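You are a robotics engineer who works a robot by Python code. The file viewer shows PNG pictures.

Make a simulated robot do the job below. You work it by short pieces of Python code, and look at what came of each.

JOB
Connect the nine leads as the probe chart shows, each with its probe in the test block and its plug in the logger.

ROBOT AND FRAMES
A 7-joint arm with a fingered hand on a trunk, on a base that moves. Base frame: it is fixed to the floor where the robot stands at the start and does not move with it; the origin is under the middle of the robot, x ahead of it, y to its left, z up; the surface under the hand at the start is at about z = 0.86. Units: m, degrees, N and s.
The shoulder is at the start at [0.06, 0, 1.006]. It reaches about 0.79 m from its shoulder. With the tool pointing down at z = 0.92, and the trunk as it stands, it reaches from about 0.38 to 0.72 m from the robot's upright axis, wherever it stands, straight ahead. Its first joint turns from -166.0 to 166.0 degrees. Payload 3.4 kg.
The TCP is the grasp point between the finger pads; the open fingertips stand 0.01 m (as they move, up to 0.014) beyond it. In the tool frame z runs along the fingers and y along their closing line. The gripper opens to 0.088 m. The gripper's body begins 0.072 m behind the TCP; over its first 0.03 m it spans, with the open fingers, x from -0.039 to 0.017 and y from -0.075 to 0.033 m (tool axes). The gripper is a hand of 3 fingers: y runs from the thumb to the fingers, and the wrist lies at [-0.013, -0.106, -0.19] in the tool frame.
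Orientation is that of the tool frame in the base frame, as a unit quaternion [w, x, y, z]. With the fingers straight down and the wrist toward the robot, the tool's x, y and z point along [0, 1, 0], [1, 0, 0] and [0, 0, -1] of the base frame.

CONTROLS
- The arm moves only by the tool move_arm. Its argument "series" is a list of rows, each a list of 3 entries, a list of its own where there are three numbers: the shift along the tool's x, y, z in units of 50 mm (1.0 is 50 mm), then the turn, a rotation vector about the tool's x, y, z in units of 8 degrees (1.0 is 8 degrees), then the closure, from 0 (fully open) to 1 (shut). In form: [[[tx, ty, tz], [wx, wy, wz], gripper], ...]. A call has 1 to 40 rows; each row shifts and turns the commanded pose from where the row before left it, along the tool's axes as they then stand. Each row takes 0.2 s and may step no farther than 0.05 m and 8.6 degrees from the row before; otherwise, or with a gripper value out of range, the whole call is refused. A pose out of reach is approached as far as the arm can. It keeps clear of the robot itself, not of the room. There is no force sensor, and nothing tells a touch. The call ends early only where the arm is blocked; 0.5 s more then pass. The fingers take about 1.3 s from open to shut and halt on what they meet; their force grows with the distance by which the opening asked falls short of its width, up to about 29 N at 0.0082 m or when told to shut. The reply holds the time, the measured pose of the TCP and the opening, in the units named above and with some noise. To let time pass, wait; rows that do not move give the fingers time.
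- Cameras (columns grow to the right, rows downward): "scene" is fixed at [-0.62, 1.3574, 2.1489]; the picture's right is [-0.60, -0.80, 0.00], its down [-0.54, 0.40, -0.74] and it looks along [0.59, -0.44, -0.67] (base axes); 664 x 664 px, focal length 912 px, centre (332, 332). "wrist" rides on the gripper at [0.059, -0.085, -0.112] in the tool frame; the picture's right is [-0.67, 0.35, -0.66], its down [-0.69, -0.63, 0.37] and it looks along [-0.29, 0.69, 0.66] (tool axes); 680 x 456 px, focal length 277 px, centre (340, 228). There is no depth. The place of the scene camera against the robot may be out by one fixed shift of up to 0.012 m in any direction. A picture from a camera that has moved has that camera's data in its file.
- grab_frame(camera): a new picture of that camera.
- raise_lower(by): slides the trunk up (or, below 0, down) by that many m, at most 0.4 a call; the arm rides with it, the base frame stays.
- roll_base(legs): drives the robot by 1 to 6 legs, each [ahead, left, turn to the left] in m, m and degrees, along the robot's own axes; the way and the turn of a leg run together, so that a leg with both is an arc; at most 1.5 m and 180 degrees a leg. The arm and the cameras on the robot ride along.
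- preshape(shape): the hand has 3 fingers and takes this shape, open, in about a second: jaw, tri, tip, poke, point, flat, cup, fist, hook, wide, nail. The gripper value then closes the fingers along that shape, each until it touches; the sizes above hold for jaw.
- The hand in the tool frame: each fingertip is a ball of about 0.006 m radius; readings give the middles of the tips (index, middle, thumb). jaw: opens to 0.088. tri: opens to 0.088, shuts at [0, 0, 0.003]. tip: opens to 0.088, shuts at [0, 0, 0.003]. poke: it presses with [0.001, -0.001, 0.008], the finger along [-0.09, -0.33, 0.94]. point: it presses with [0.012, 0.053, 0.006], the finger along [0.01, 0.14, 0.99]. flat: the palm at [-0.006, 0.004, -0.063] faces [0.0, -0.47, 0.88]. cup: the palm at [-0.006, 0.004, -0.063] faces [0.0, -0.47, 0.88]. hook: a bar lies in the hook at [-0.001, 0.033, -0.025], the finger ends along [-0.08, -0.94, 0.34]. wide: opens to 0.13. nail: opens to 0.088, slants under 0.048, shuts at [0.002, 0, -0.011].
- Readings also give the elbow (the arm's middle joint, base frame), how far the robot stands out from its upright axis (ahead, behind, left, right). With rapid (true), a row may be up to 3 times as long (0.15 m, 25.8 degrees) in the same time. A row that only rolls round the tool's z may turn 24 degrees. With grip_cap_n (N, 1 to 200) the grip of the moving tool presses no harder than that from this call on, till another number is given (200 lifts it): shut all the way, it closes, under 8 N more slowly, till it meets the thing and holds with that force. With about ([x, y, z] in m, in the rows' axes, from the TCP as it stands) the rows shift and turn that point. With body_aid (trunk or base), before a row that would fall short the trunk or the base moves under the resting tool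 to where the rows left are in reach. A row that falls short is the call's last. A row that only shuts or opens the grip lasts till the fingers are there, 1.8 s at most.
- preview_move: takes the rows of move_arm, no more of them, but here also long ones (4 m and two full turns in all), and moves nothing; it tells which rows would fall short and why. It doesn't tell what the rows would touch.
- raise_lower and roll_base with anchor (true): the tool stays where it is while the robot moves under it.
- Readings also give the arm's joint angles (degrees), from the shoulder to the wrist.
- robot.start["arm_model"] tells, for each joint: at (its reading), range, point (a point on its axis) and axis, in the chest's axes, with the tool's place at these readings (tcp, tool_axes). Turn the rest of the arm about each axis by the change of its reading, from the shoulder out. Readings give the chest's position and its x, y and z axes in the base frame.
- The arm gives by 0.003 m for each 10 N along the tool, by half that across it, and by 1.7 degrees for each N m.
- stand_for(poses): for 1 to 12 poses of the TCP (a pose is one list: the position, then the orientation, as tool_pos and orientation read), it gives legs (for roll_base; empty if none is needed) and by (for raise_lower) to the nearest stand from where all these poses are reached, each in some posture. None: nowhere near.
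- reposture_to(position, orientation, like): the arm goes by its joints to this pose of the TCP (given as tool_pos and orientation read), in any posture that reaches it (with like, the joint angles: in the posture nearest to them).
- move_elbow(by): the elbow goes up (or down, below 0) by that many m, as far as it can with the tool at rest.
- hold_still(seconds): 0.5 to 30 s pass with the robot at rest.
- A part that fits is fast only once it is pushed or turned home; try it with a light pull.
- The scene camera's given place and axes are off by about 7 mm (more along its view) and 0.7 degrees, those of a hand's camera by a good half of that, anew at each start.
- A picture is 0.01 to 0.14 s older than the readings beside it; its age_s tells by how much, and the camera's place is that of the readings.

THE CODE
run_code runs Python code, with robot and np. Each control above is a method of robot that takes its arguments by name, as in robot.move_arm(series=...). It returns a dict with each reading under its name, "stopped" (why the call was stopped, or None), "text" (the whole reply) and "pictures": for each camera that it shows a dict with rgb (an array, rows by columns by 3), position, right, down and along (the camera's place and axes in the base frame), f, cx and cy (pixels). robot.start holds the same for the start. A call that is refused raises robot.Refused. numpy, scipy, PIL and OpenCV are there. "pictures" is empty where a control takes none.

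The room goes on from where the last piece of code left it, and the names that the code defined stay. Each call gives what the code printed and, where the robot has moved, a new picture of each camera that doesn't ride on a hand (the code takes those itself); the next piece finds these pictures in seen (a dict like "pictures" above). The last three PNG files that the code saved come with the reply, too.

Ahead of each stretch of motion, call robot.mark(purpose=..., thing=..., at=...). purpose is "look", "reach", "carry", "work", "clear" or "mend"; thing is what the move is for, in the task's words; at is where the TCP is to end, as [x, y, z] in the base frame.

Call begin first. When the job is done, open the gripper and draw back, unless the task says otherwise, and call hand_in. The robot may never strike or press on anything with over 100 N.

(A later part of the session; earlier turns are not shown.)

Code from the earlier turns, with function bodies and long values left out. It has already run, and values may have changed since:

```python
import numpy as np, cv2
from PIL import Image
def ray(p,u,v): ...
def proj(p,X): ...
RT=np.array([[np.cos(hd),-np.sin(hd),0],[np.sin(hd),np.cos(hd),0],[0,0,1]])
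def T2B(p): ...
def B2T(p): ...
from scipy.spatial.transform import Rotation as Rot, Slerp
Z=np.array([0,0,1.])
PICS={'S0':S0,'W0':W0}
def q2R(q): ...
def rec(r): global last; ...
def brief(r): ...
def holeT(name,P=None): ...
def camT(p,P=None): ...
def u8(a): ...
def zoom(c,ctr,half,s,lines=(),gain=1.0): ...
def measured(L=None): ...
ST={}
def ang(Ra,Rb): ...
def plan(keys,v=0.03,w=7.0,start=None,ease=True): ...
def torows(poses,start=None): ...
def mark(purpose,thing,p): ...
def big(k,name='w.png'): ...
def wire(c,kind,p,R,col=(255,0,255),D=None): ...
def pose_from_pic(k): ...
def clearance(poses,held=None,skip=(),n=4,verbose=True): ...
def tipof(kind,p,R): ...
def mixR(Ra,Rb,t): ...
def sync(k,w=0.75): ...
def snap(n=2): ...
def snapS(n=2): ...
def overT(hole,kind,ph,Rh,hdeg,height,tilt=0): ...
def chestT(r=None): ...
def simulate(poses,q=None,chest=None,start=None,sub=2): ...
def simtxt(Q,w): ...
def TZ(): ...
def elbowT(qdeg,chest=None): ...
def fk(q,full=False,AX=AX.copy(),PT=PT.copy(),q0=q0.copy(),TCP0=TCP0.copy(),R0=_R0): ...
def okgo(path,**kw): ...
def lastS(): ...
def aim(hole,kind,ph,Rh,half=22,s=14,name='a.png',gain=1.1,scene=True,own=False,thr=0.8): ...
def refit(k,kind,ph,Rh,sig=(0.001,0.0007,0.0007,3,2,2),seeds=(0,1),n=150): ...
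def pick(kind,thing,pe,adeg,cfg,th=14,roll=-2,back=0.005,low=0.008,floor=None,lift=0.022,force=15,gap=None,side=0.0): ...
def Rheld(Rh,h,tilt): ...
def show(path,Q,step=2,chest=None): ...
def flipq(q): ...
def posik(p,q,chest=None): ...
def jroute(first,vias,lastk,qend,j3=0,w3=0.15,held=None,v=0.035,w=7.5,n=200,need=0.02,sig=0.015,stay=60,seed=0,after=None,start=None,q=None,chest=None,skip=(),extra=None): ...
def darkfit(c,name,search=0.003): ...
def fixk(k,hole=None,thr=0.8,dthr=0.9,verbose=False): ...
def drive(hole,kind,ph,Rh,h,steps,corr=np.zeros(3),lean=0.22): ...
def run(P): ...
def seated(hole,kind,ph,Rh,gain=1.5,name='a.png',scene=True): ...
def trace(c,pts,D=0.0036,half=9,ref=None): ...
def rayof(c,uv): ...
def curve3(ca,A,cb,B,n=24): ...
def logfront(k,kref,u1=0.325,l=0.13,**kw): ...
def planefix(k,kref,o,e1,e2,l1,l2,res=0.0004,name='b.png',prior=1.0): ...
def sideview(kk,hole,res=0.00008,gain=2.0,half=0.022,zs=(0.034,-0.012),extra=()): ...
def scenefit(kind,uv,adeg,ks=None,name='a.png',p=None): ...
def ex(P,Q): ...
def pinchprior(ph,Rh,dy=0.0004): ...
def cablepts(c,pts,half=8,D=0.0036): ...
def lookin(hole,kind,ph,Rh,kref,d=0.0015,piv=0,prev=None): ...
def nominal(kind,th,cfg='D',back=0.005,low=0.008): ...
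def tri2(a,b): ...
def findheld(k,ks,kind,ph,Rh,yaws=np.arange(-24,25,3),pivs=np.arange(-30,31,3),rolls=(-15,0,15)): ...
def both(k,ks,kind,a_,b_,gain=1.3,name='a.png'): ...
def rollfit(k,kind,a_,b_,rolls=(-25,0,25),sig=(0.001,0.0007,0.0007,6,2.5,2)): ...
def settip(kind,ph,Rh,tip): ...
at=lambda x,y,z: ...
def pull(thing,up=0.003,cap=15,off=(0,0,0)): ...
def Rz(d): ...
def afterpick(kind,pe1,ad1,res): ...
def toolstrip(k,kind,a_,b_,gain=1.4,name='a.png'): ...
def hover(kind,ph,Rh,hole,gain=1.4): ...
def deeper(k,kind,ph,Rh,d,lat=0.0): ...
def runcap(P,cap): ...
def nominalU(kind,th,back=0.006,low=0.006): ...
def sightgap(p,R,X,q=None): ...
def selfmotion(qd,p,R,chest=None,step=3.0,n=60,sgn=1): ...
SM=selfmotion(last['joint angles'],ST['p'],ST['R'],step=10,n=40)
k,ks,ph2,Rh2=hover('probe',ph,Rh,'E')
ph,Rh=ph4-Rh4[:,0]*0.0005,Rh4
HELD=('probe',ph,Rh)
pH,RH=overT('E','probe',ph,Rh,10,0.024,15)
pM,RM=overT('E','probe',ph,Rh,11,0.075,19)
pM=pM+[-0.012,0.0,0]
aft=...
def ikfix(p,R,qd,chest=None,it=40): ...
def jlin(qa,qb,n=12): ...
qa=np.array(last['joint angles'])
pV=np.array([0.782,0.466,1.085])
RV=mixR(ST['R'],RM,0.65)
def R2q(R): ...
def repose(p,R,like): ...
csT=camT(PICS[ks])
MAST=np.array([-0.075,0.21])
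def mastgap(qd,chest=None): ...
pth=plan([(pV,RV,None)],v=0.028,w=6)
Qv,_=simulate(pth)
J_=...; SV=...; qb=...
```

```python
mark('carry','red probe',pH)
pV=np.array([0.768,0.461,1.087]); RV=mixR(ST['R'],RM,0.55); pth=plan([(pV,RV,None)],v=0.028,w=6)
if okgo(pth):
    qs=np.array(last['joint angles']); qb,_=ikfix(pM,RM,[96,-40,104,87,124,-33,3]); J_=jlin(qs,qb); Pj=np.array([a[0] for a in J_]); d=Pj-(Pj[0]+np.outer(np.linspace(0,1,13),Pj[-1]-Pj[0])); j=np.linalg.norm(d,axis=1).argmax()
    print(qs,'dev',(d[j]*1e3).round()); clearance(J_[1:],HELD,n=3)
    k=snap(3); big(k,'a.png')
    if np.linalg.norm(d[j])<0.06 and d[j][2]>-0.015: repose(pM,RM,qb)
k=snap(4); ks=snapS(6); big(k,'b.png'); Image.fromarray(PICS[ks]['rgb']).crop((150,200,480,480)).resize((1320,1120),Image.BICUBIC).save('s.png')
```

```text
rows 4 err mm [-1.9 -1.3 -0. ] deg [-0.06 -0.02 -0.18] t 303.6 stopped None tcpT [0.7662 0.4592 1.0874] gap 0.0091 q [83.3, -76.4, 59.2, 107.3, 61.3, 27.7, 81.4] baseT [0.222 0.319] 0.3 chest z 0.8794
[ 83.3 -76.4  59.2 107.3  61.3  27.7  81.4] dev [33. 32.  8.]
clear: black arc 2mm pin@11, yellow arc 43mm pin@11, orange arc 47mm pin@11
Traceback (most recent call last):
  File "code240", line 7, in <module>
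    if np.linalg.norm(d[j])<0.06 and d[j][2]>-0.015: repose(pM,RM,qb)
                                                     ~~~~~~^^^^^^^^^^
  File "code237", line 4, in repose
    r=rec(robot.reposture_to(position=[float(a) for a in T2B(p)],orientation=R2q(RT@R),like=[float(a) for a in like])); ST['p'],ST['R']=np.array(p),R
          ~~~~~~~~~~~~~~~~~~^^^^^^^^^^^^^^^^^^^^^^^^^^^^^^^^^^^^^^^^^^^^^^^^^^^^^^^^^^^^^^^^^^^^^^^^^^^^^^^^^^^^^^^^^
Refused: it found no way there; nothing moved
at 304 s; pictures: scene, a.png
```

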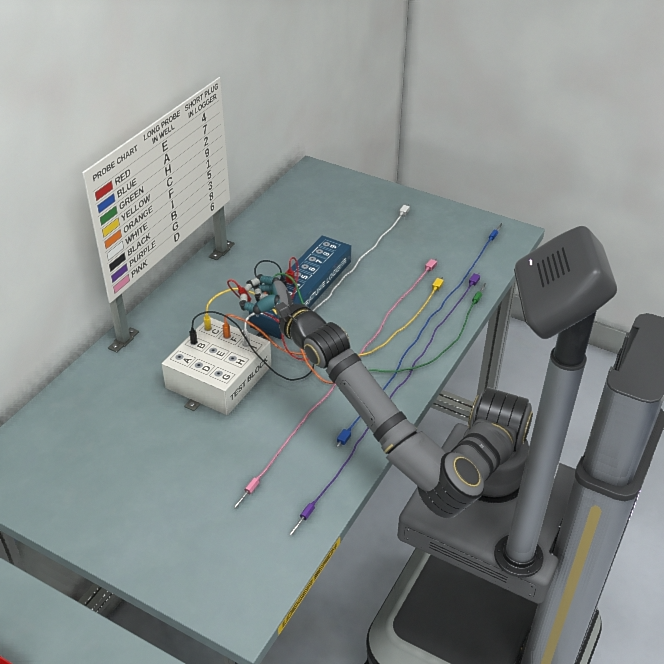

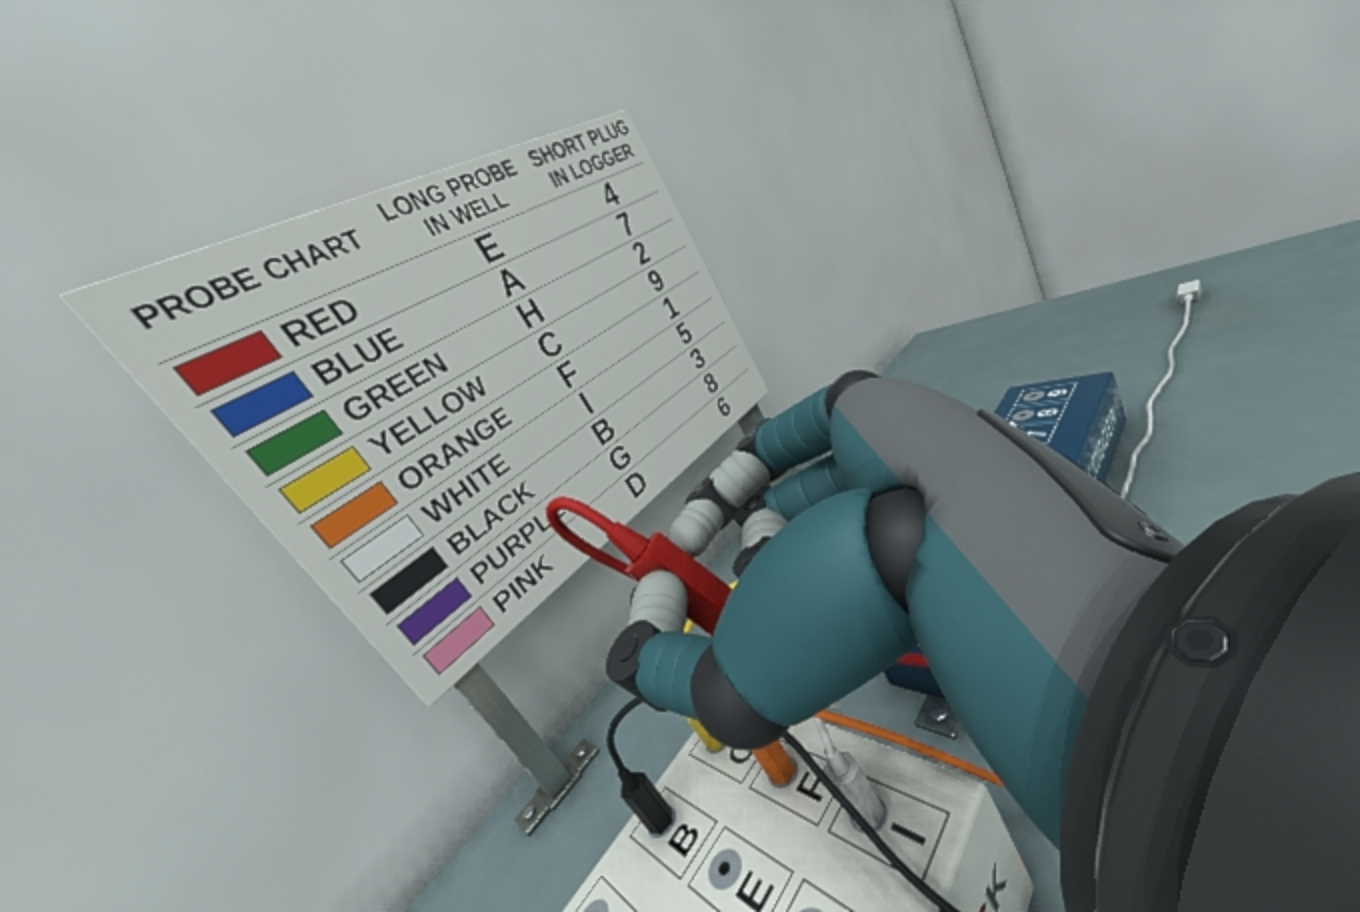

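```python
SM=selfmotion(last['joint angles'],ST['p'],ST['R'],step=8,n=14)
path=plan([(pM,RM,None),(pH+Z*0.012,RH,None),(pH,RH,None)],v=0.025,w=6)
for q_ in SM:
    Q,miss=simulate(path+aft,q=q_); print(q_.round(0),elbowT(q_)[2].round(3),round(mastgap(q_),3),'hover',Q[len(path)-1].round(0),elbowT(Q[len(path)-1]).round(2),'entry',Q[len(path)].round(0),elbowT(Q[len(path)]).round(2),'end',Q[-1].round(0),elbowT(Q[-1]).round(2))
print([ (p+R@tipof('probe',ph,Rh)).round(3).tolist() for p,R,g in path])
k=snap(4); toolstrip(k,'probe',ph,Rh,1.4)
```

```text
[ 84. -77.  60. 107.  61.  28.  82.] 0.957 0.143 hover [103. -96.  64.  91.  62.  31. 118.] [0.37 0.57 0.87] entry [ 102. -100.   65.   93.   63.   30.  120.] [0.36 0.57 0.85] end [103. -92.  66.  83.  53.  54. 111.] [0.37 0.57 0.88]
[ 82. -74.  61. 107.  56.  25.  85.] 0.968 0.135 hover [102. -94.  66.  91.  59.  29. 120.] [0.36 0.57 0.87] entry [101. -98.  67.  93.  59.  28. 122.] [0.36 0.57 0.86] end [102. -90.  68.  83.  49.  52. 112.] [0.36 0.57 0.89]
[ 80. -71.  62. 107.  50.  23.  89.] 0.979 0.129 hover [101. -92.  68.  91.  54.  28. 122.] [0.36 0.57 0.88] entry [100. -95.  69.  93.  55.  27. 124.] [0.36 0.57 0.87] end [101. -88.  71.  83.  45.  51. 114.] [0.36 0.57 0.9 ]
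[ 79. -69.  64. 107.  44.  21.  93.] 0.988 0.124 hover [100. -90.  69.  91.  50.  26. 124.] [0.36 0.57 0.89] entry [ 99. -93.  71.  93.  51.  25. 126.] [0.35 0.57 0.88] end [100. -85.  73.  83.  42.  49. 116.] [0.36 0.57 0.91]
[ 78. -67.  65. 107.  38.  20.  97.] 0.997 0.12 hover [ 99. -88.  71.  91.  45.  25. 127.] [0.35 0.57 0.9 ] entry [ 98. -91.  73.  93.  46.  24. 129.] [0.35 0.57 0.88] end [ 99. -83.  75.  83.  37.  48. 118.] [0.36 0.57 0.92]
[ 77. -65.  65. 107.  32.  19. 102.] 1.004 0.116 hover [ 98. -86.  73.  91.  40.  24. 130.] [0.35 0.57 0.91] entry [ 98. -89.  74.  93.  41.  23. 132.] [0.35 0.57 0.89] end [ 99. -81.  78.  83.  33.  47. 120.] [0.35 0.57 0.93]
[ 76. -63.  66. 107.  26.  18. 107.] 1.011 0.113 hover [ 98. -84.  75.  91.  35.  23. 134.] [0.35 0.57 0.91] entry [ 97. -88.  76.  93.  36.  21. 136.] [0.35 0.57 0.9 ] end [ 98. -78.  80.  83.  28.  46. 123.] [0.35 0.57 0.94]
[ 75. -61.  67. 107.  20.  18. 112.] 1.017 0.11 hover [ 97. -82.  76.  91.  30.  22. 138.] [0.35 0.57 0.92] entry [ 97. -86.  77.  93.  31.  21. 140.] [0.34 0.57 0.91] end [ 98. -76.  83.  83.  23.  45. 126.] [0.35 0.56 0.95]
[ 74. -59.  68. 107.  14.  17. 116.] 1.023 0.108 hover [ 97. -81.  78.  91.  24.  21. 142.] [0.34 0.57 0.93] entry [ 97. -84.  79.  93.  25.  20. 144.] [0.34 0.57 0.91] end [ 98. -73.  85.  83.  18.  44. 129.] [0.35 0.56 0.96]
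[ 74. -58.  68. 107.   8.  17. 121.] 1.029 0.106 hover [ 97. -79.  79.  91.  19.  20. 146.] [0.34 0.57 0.94] entry [ 96. -82.  80.  93.  20.  19. 148.] [0.34 0.57 0.92] end [ 97. -70.  88.  83.  13.  43. 132.] [0.35 0.56 0.97]
[ 73. -56.  69. 107.   2.  17. 126.] 1.034 0.104 hover [ 96. -77.  81.  91.  13.  20. 150.] [0.34 0.57 0.94] entry [ 96. -80.  82.  93.  14.  19. 152.] [0.34 0.57 0.93] end [ 97. -68.  90.  83.   8.  43. 135.] [0.35 0.55 0.98]
[ 72. -55.  69. 107.  -4.  17. 131.] 1.04 0.103 hover [ 96. -75.  82.  91.   7.  20. 155.] [0.34 0.56 0.95] entry [ 96. -79.  83.  93.   8.  19. 157.] [0.34 0.57 0.93] end [ 97. -65.  93.  83.   2.  43. 138.] [0.35 0.55 0.99]
[ 72. -53.  70. 107. -10.  17. 136.] 1.045 0.103 hover [ 96. -73.  83.  91.   1.  20. 159.] [0.34 0.56 0.96] entry [ 95. -77.  84.  93.   2.  18. 162.] [0.34 0.57 0.94] end [ 98. -62.  95.  83.  -3.  43. 142.] [0.35 0.54 1.  ]
[ 71. -52.  71. 107. -16.  17. 141.] 1.05 0.102 hover [ 96. -72.  85.  91.  -5.  20. 164.] [0.34 0.56 0.96] entry [ 95. -75.  86.  93.  -4.  18. 166.] [0.34 0.57 0.95] end [ 98. -60.  98.  83.  -8.  43. 145.] [0.35 0.54 1.01]
[[0.746, 0.453, 1.034], [0.769, 0.462, 1.03], [0.791, 0.471, 1.023], [0.813, 0.478, 1.01], [0.825, 0.479, 0.986], [0.829, 0.479, 0.962], [0.829, 0.479, 0.954]]
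at 304 s; pictures: a.png
```

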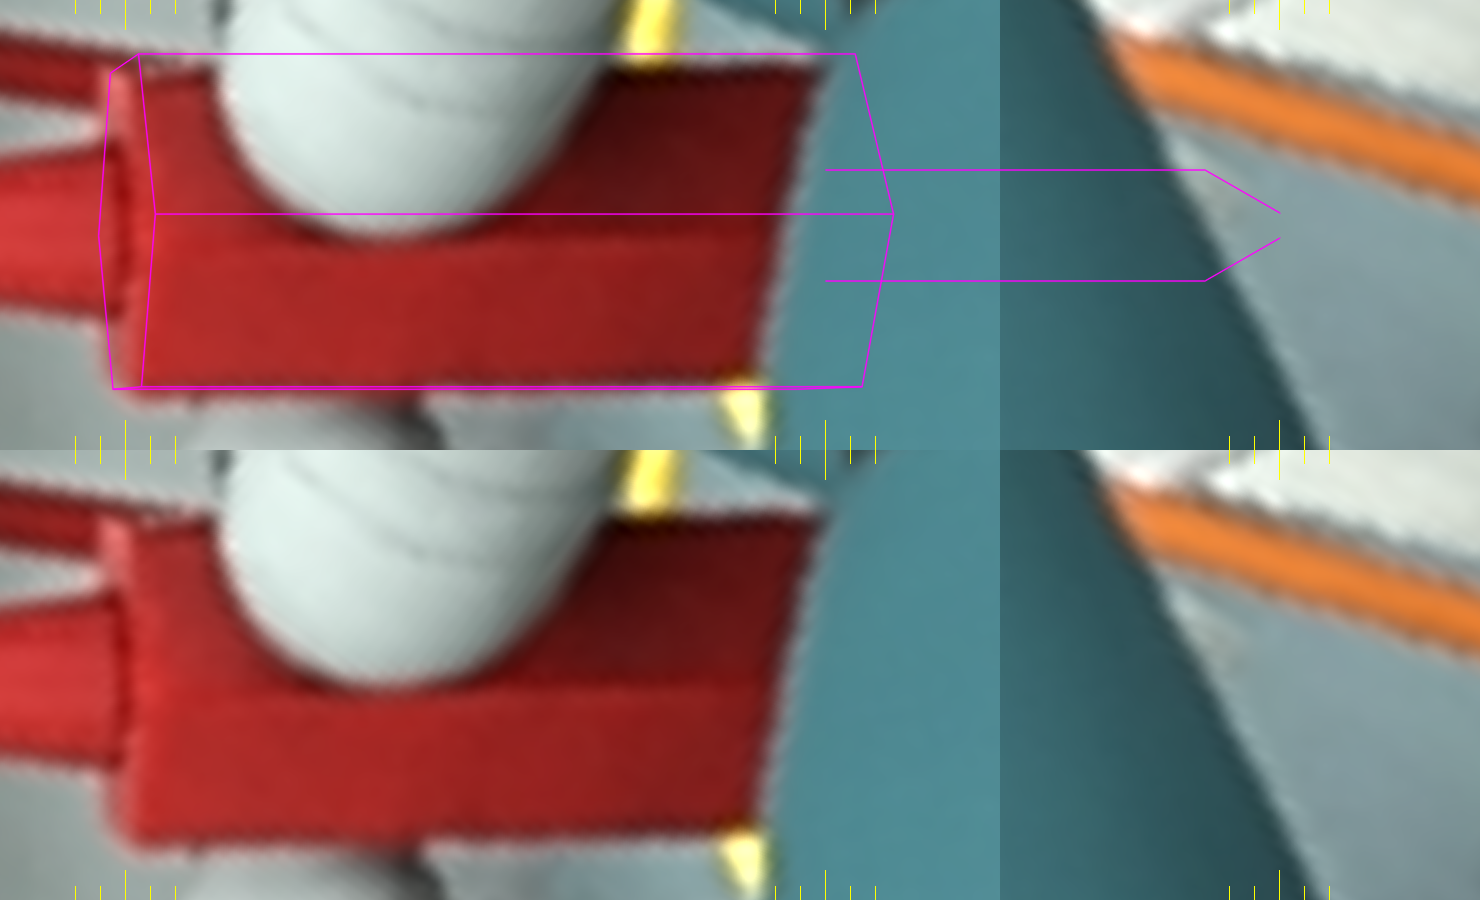

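```python
mark('carry','red probe',pH)
r=rec(robot.move_elbow(by=0.075)); brief(r); print(B2T(r['elbow']).round(3),((measured()[0]-ST['p'])*1e3).round(1))
path=plan([(pM,RM,None),(pH+Z*0.012,RH,None),(pH,RH,None)],v=0.025,w=6)
Q,miss=simulate(path+aft); print(simtxt(Q,miss),[elbowT(q_).round(2).tolist() for q_ in Q[-5:]])
if min(elbowT(q_)[2] for q_ in Q)>0.915: okgo(path)
print(B2T(last['elbow']).round(3))
k=snap(4); ks=snapS(6); big(k,'b.png'); Image.fromarray(PICS[ks]['rgb']).crop((150,200,480,480)).resize((1320,1120),Image.BICUBIC).save('s.png'); toolstrip(k,'probe',ph,Rh,1.4)
```

```text
t 305.0 stopped None tcpT [0.7664 0.4593 1.0877] gap 0.0091 q [73.5, -57.9, 67.5, 107.2, 9.4, 16.9, 119.5] baseT [0.222 0.319] 0.3 chest z 0.8772
[0.253 0.532 1.028] [-1.1 -0.7  0.2]
end [ 97. -71.  87.  84.  15.  43. 131.] j1 77..97 j4 84..104 j5 10..21 j6 18..43 j7 121..146 step 12 miss 0 [[0.34, 0.57, 0.93], [0.34, 0.57, 0.92], [0.33, 0.57, 0.92], [0.33, 0.57, 0.94], [0.35, 0.56, 0.97]]
rows 7 err mm [-0.9  1.6 -1.3] deg [-0.19  0.01 -0.11] t 307.4 stopped None tcpT [0.853  0.4816 1.0103] gap 0.0081 q [96.4, -78.8, 78.6, 91.2, 19.6, 20.6, 144.4] baseT [0.222 0.319] 0.3 chest z 0.8775
[0.341 0.57  0.936]
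at 307 s; pictures: scene, b.png, s.png, a.png
```

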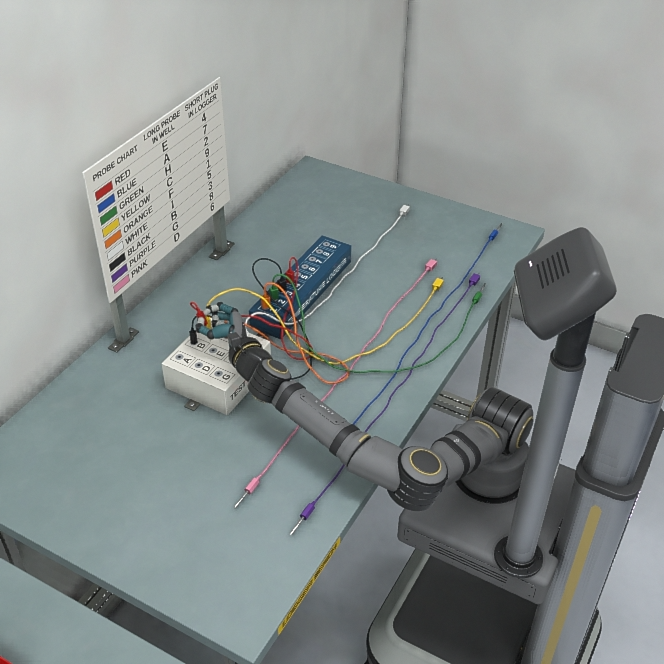

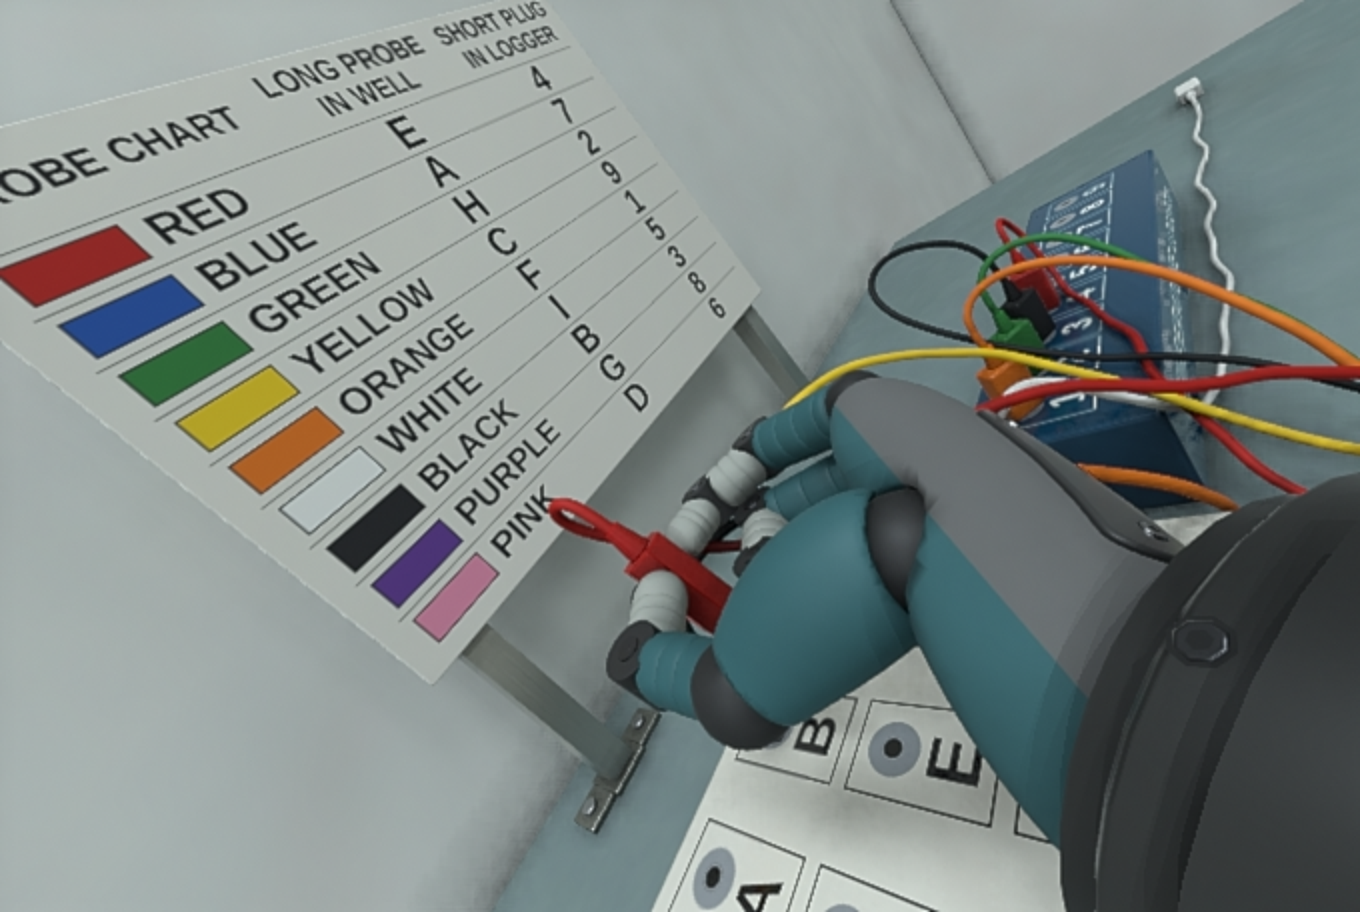

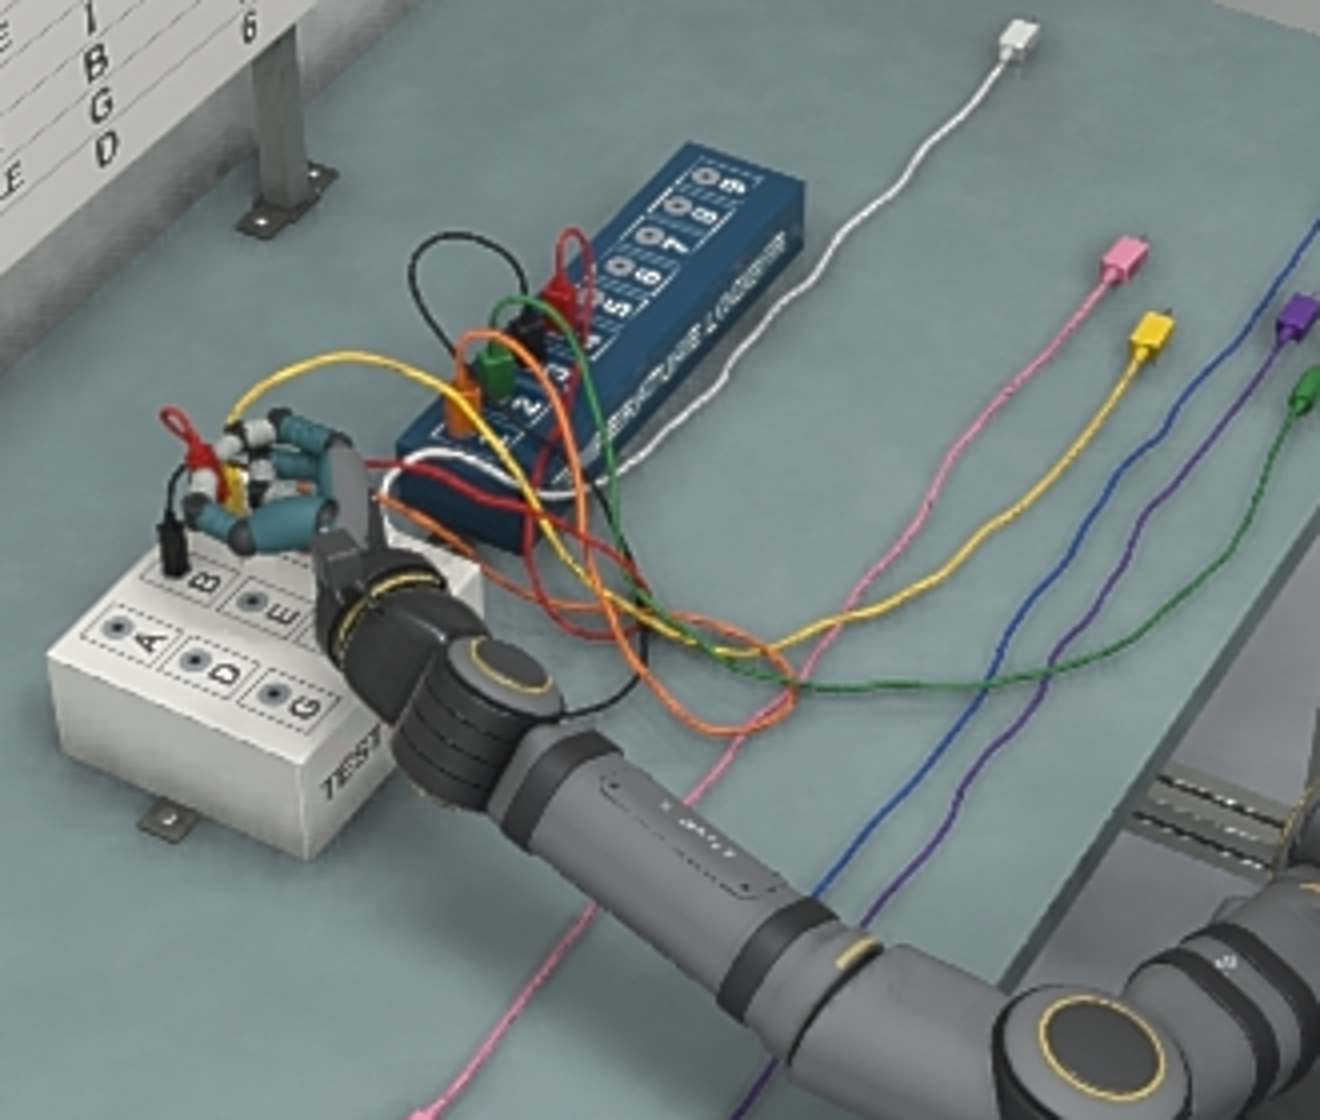

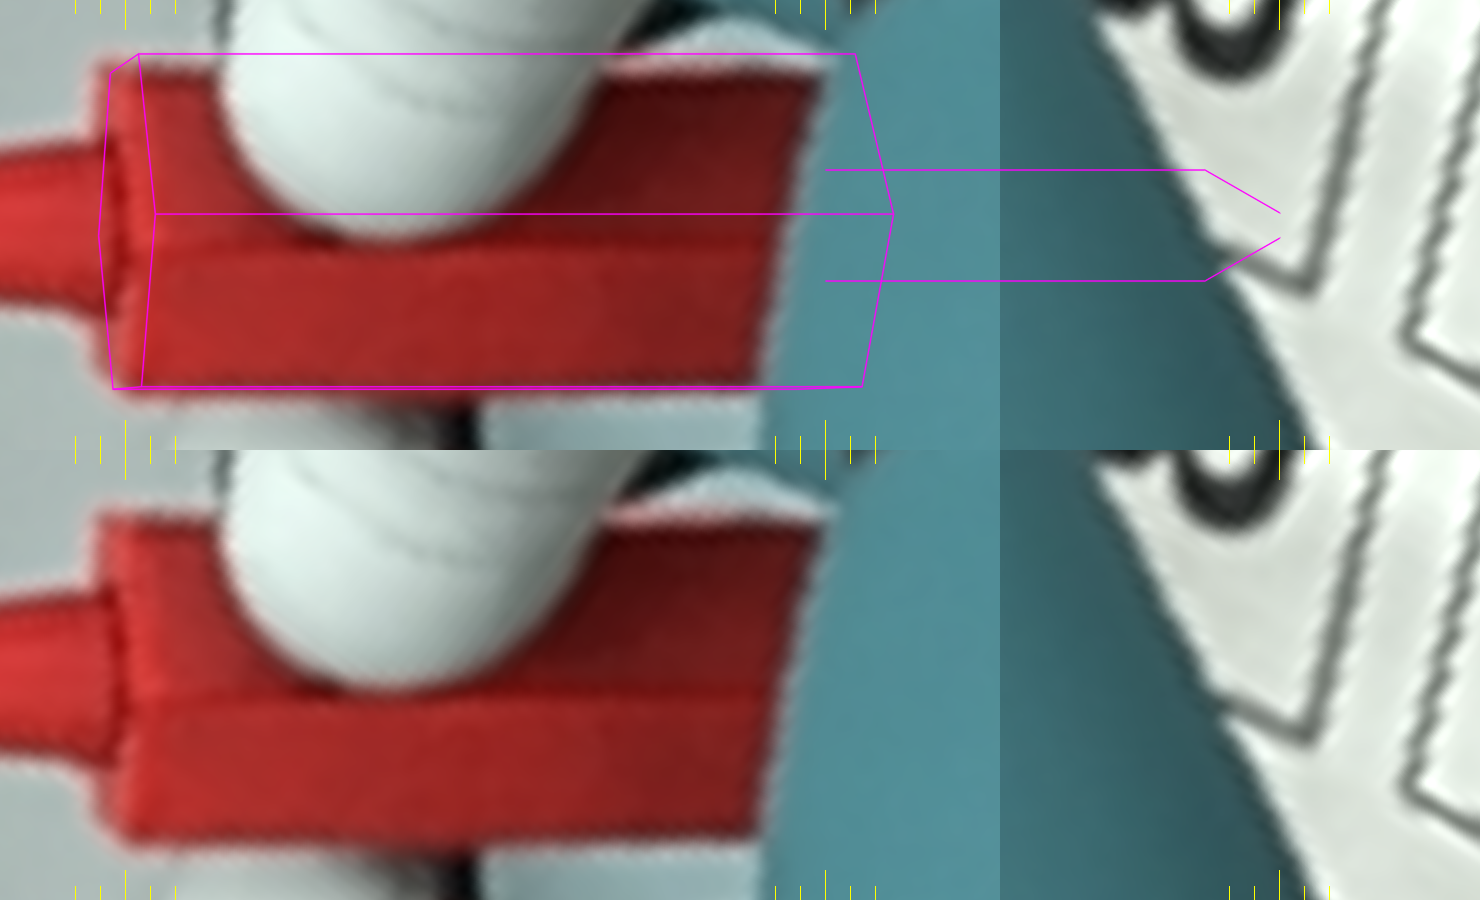

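```python
ks=snapS(12); print('rings',fixk(k,verbose=True)); pt,Rt=pose_from_pic(k); print('pic-cmd',((pt-ST['p'])*1e3).round(1))
ph5,Rh5=refit(k,'probe',ph,Rh,sig=(0.001,0.0007,0.0007,4,1.5,1.5),seeds=(0,1,2))
csT=camT(PICS[ks]); p_,R_=pt+Rt@ph5,Rt@Rh5; print('tip-hole',((tipof('probe',p_,R_)-holeT('E'))*1e3).round(1))
t=np.linspace(0,2*np.pi,40); circ=np.stack([np.cos(t),np.sin(t),0*t],1); H=holeT('E')
Image.fromarray(np.hstack([zoom(csT,proj(csT,H+Z*0.04),26,14,w_,1.1) for w_ in (wire(csT,'probe',p_,R_)+[(proj(csT,H+0.0026*circ),(0,255,255))],())])).save('s.png')
toolstrip(k,'probe',ph5,Rh5,1.3)
```

```text
{'A': [-0.07, -0.11], 'E': [0.04, 0.09], '8': [0.05, 0.03], '9': [0.02, 0.0]} dT [ 0.5 -0.3  1.2]
rings ['A', 'E', '8', '9']
pic-cmd [-0.1  1.1 -0.5]
  in hand [ -2.2  -3.  -10.6] [-0.968 -0.031 -0.249] tip [-56.9  -4.8 -24.7] 81
  in hand [ -2.1  -3.  -10.4] [-0.97  -0.031 -0.242] tip [-56.9  -4.7 -24.1] 82
  in hand [ -2.2  -2.9 -10.4] [-0.97  -0.037 -0.241] tip [-56.9  -5.  -24.1] 82
tip-hole [-1.1  1.1 24.3]
at 307 s; pictures: s.png, a.png
```

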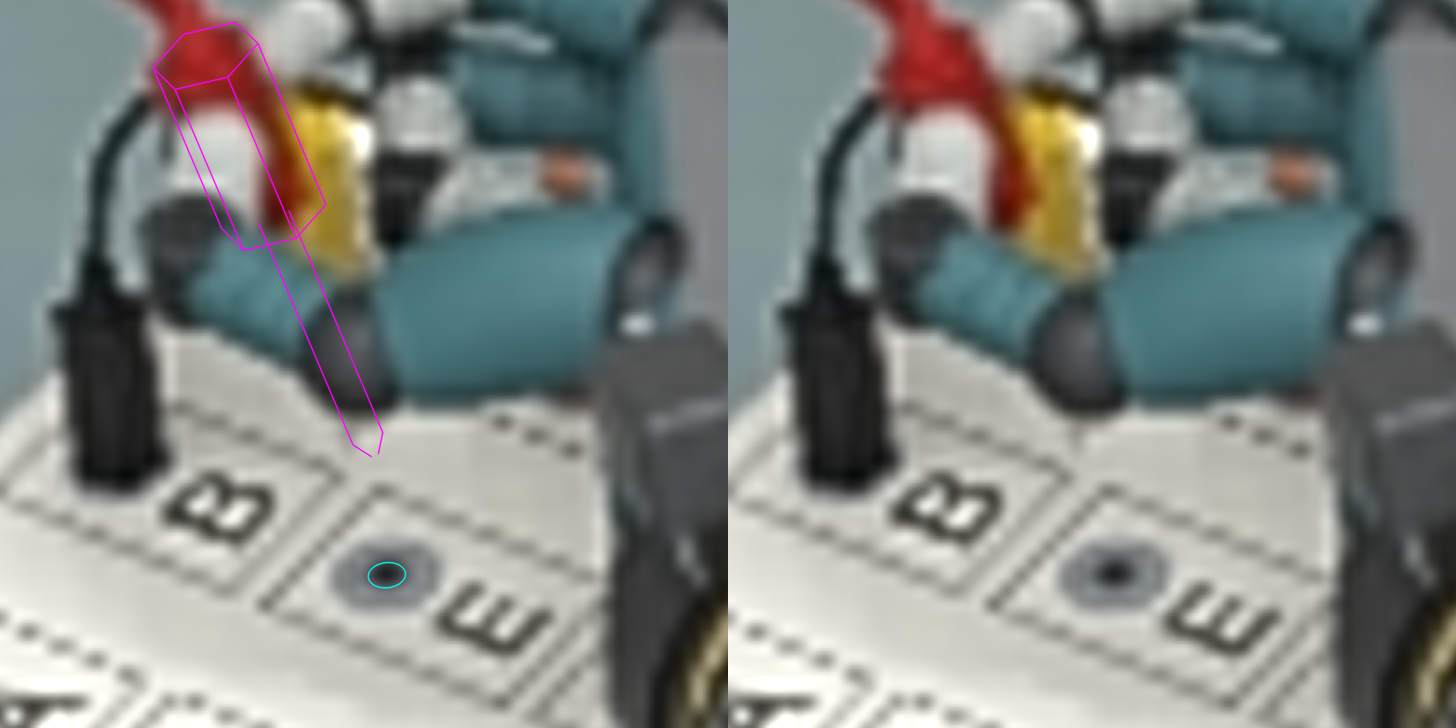

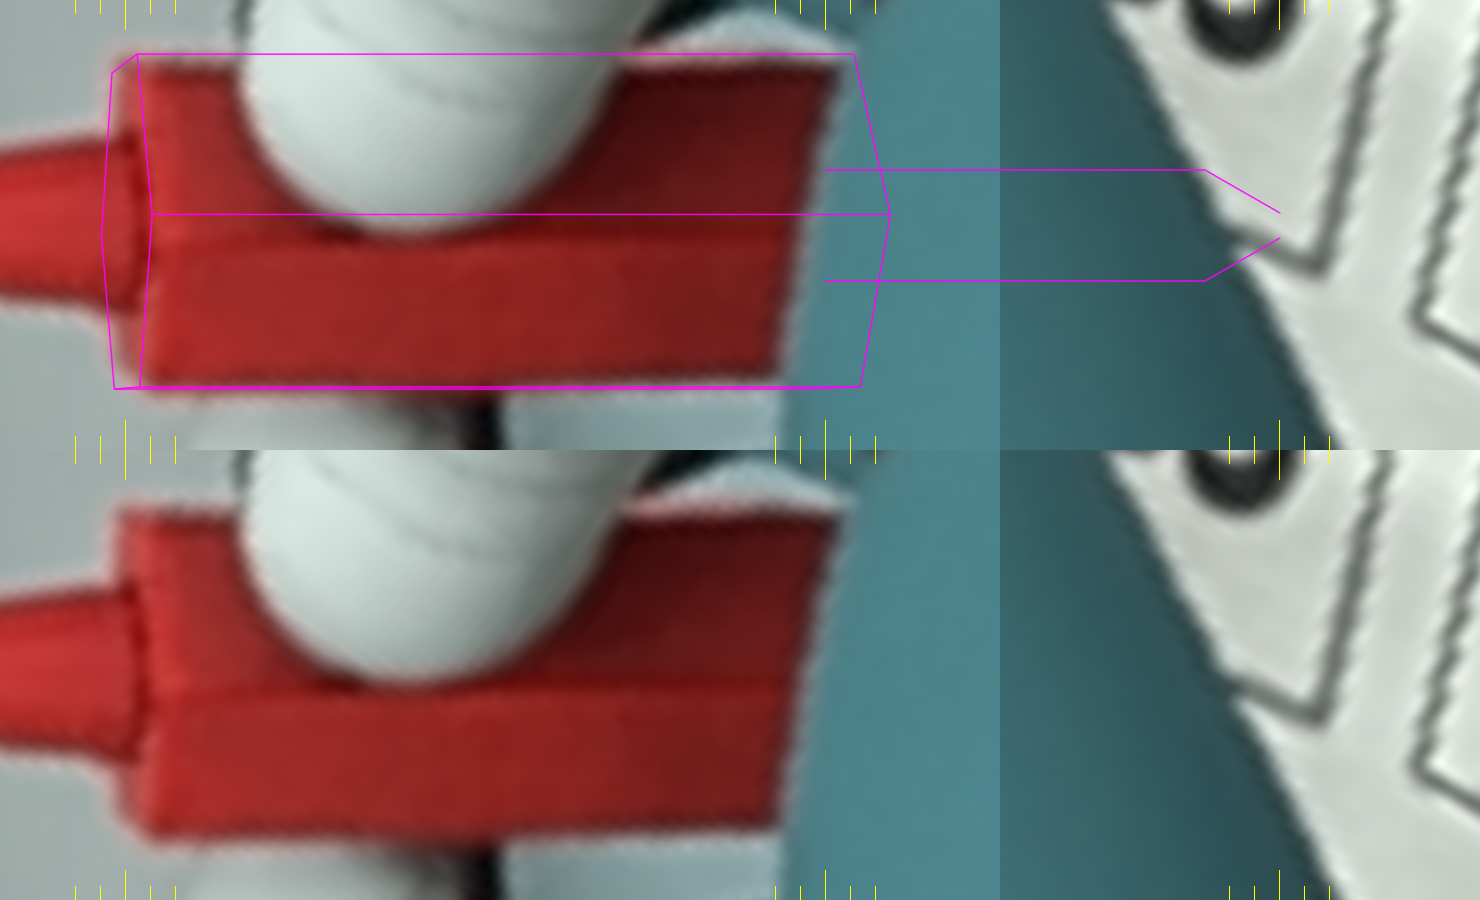

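```python
def diffview(ks,kref,X,L=(),half=10,s=36,name='s.png',gain=5):
    c=camT(PICS[ks]); a=PICS[ks].get('f32'); b=PICS[kref].get('f32'); u0,v0=np.round(proj(c,X)).astype(int)
    d=(a/np.maximum(b,1)); m=np.median(d[v0-3:v0+8,u0-8:u0+8].reshape(-1,3),0); c2=dict(c); c2['f32']=np.clip(128+gain*128*(d/m-1),0,255).astype(np.float32)
    Image.fromarray(np.hstack([zoom(c2,proj(c,X),half,s,w_,1.0) for w_ in (L,())])).save(name)
tipw=tipof('probe',p_,R_)
diffview(ks,'S95',tipw,wire(csT,'probe',p_,R_)+[(proj(csT,H+0.0026*circ),(0,255,255))])
```

```text
at 307 s; pictures: s.png
```

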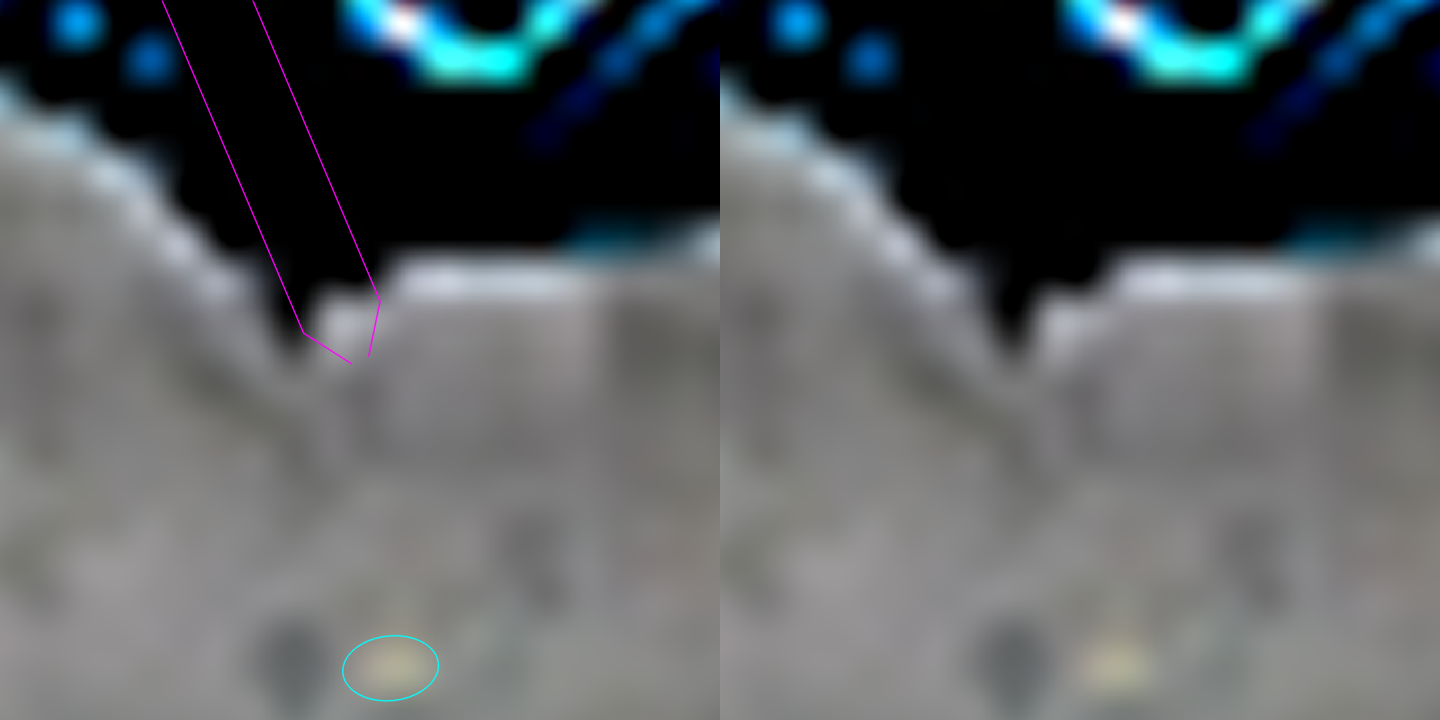

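```python
ph,Rh=deeper(k,'probe',ph5,Rh5,0.003); print((ph*1e3).round(1),Rh[:,0].round(3)); sync(k)
p1,R1=overT('E','probe',ph,Rh,10,0.0035,12.5); path=plan([(p1,R1,None)],v=0.008,w=2)
print(sightgap(p1,R1,H)); clearance(path,('probe',ph,Rh),n=8); Q,miss=simulate(path); print(simtxt(Q,miss),elbowT(Q[-1]).round(3))
mark('carry','red probe',p1); okgo(path,fuse=0)
k=aim('E','probe',ph,Rh,own=True); ks=lastS() if callable(lastS) else lastS; print(ks)
```

```text
[ -2.2  -2.8 -10.3] [-0.977 -0.01  -0.212]
(10, 'tmcp')
clear: black arc -20mm palm@0, yellow arc -2mm imcp@3, orange arc -1mm mmcp@3, block 3mm pin@3, white arc 10mm mmcp@3, tail I 11mm mmcp@3, tail F 13mm mprox@3, in I 15mm mmcp@3
end [ 96. -82.  79.  94.  21.  19. 148.] j1 96..96 j4 91..94 j5 20..21 j6 19..21 j7 145..148 step 1 miss 0 [0.34  0.572 0.918]
rows 4 err mm [-1.  -1.6  2.1] deg [ 0.12  0.08 -0.  ] t 308.6 stopped None tcpT [0.8507 0.4774 0.9935] gap 0.0081 q [95.5, -81.6, 79.2, 93.9, 21.6, 19.1, 147.2] baseT [0.222 0.319] 0.3 chest z 0.8775
W126 rings ['A', 'E*', '9'] pic-cmd [-0.5 -1.   1.9] meas-cmd [-1.  -1.6  2.1] tip - hole [-0.6 -0.9  5.4]
S98
at 309 s; pictures: scene, a.png, strip.png
```

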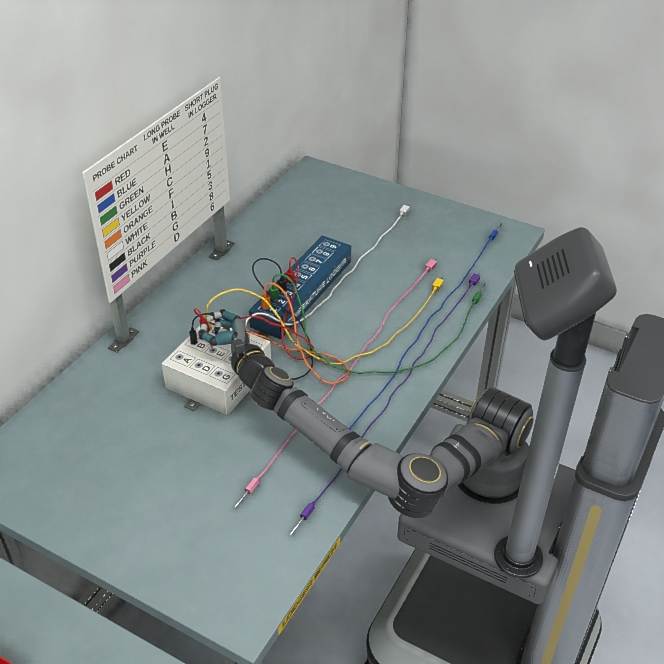

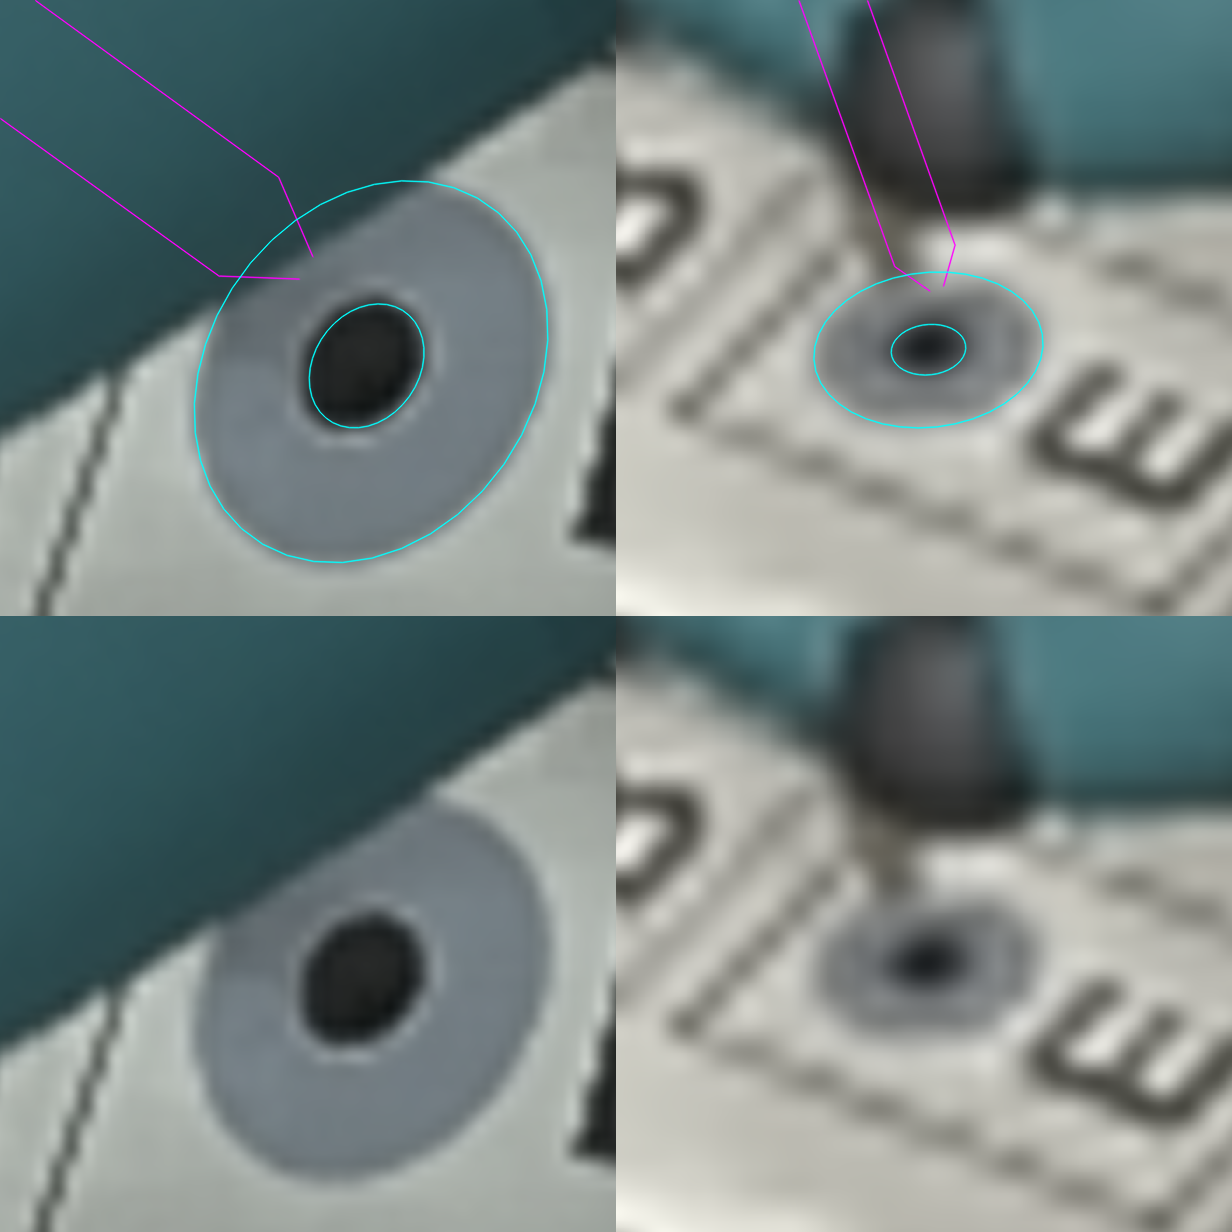

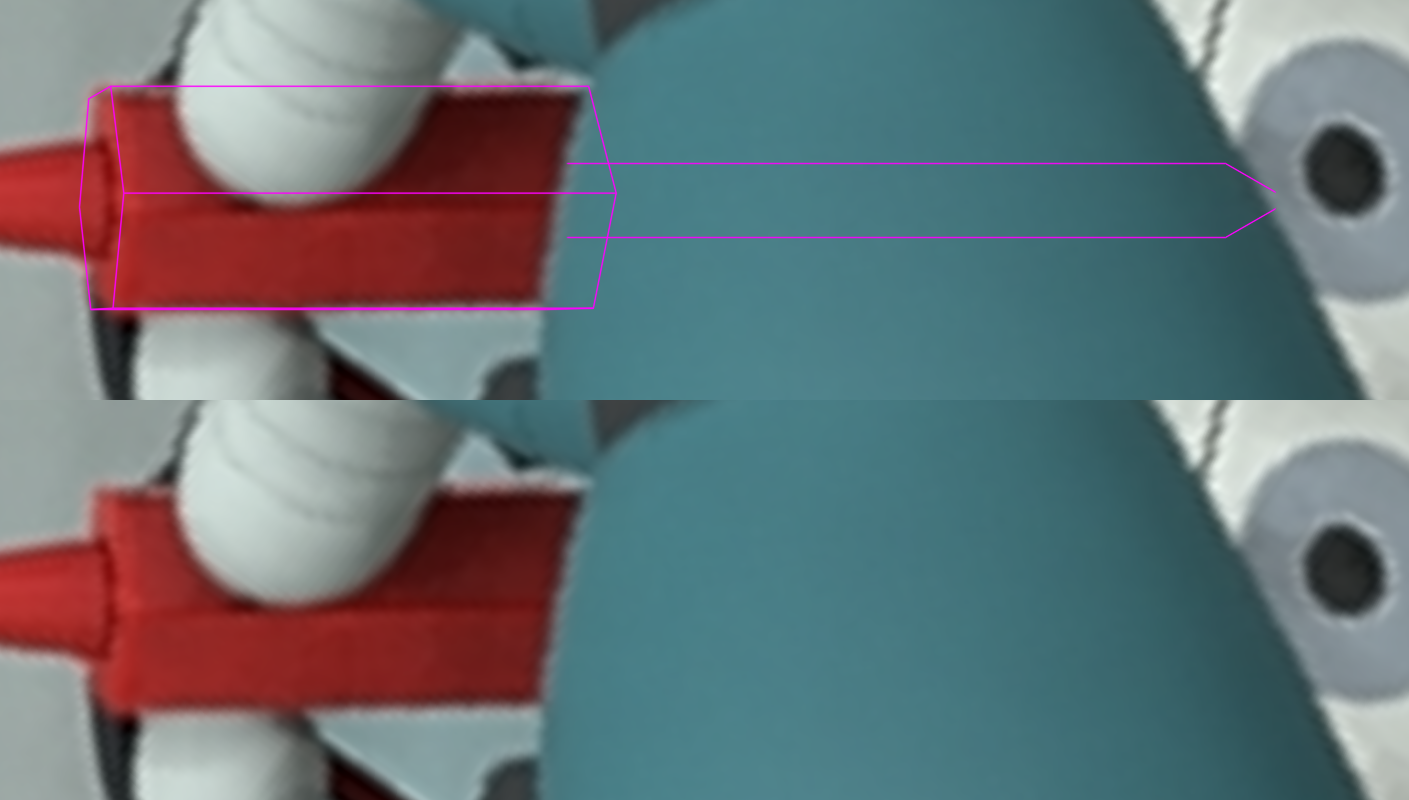

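```python
ks=snapS(12); pt,Rt=pose_from_pic(k); csT=camT(PICS[ks]); p_,R_=pt+Rt@ph,Rt@Rh; tipw=tipof('probe',p_,R_)
diffview(ks,'S95',tipw,wire(csT,'probe',p_,R_)+[(proj(csT,H+0.0026*circ),(0,255,255))],gain=1.5)
uv=proj(csT,tipw); print(uv,proj(csT,H)); u0,v0=int(uv[0]),int(uv[1])
a=PICS[ks]['f32'].mean(2); b=PICS['S95']['f32'].mean(2)
print(np.arange(u0-6,u0+6)+0.5); 
for v in range(v0-5,v0+4): print(v+0.5,a[v,u0-6:u0+6].round().astype(int),b[v,u0-6:u0+6].round().astype(int))
for dv in ([1,0,0],[0,1,0],[0,0,1]): print(dv,(proj(csT,tipw+np.array(dv)*0.001)-uv).round(3),(proj(camT(PICS[k]),tipw+np.array(dv)*0.001)-proj(camT(PICS[k]),tipw)).round(2))
im=zoom(camT(PICS[k]),proj(camT(PICS[k]),H),30,16,(),1.0).astype(float); Image.fromarray(u8((im-70)*3.5)).save('a.png')
```

```text
[213.44800717 348.23171622] [213.15587159 350.41027641]
[207.5 208.5 209.5 210.5 211.5 212.5 213.5 214.5 215.5 216.5 217.5 218.5]
343.5 [165 160 110  48  45  53  57  57  50  49  80  80] [221 211 156 209 225 223 222 222 221 220 218 219]
344.5 [156 130 137  76  43  42  44  43  36  41  79  68] [215 177 203 225 208 146 165 212 221 221 223 221]
345.5 [127 145 165 106  84  62  62  62  68 103 166 126] [180 203 227 209 160 223 217 185 165 191 222 222]
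346.5 [150 156 152 115  87 108 169 176 186 161 140 146] [200 225 210 159 220 230 226 224 222 196 172 174]
347.5 [173 148 112 165  94 102 165 174 177 178 174 168] [224 210 160 223 230 217 206 218 226 227 225 210]
348.5 [164 117 162 141 114 114 120 115 120 156 177 180] [211 159 224 199 156 153 153 151 153 197 227 226]
349.5 [118 168 138 108 110  77  60  90 118 118 166 181] [156 225 193 154 147  98  79 122 148 149 211 226]
350.5 [170 176 120 108  88  41  36  80 122 117 174 186] [224 236 163 149 122  55  46 101 155 151 222 233]
351.5 [176 173 130 112 119 100  98 120 122 135 187 125] [231 229 174 151 156 132 129 154 154 168 239 159]
[1, 0, 0] [-0.42  -0.174] [-1.48 -0.16]
[0, 1, 0] [-0.295  0.301] [-0.53  1.69]
[0, 0, 1] [-0.04  -0.373] [-1.05 -1.04]
at 309 s; pictures: s.png, a.png
```

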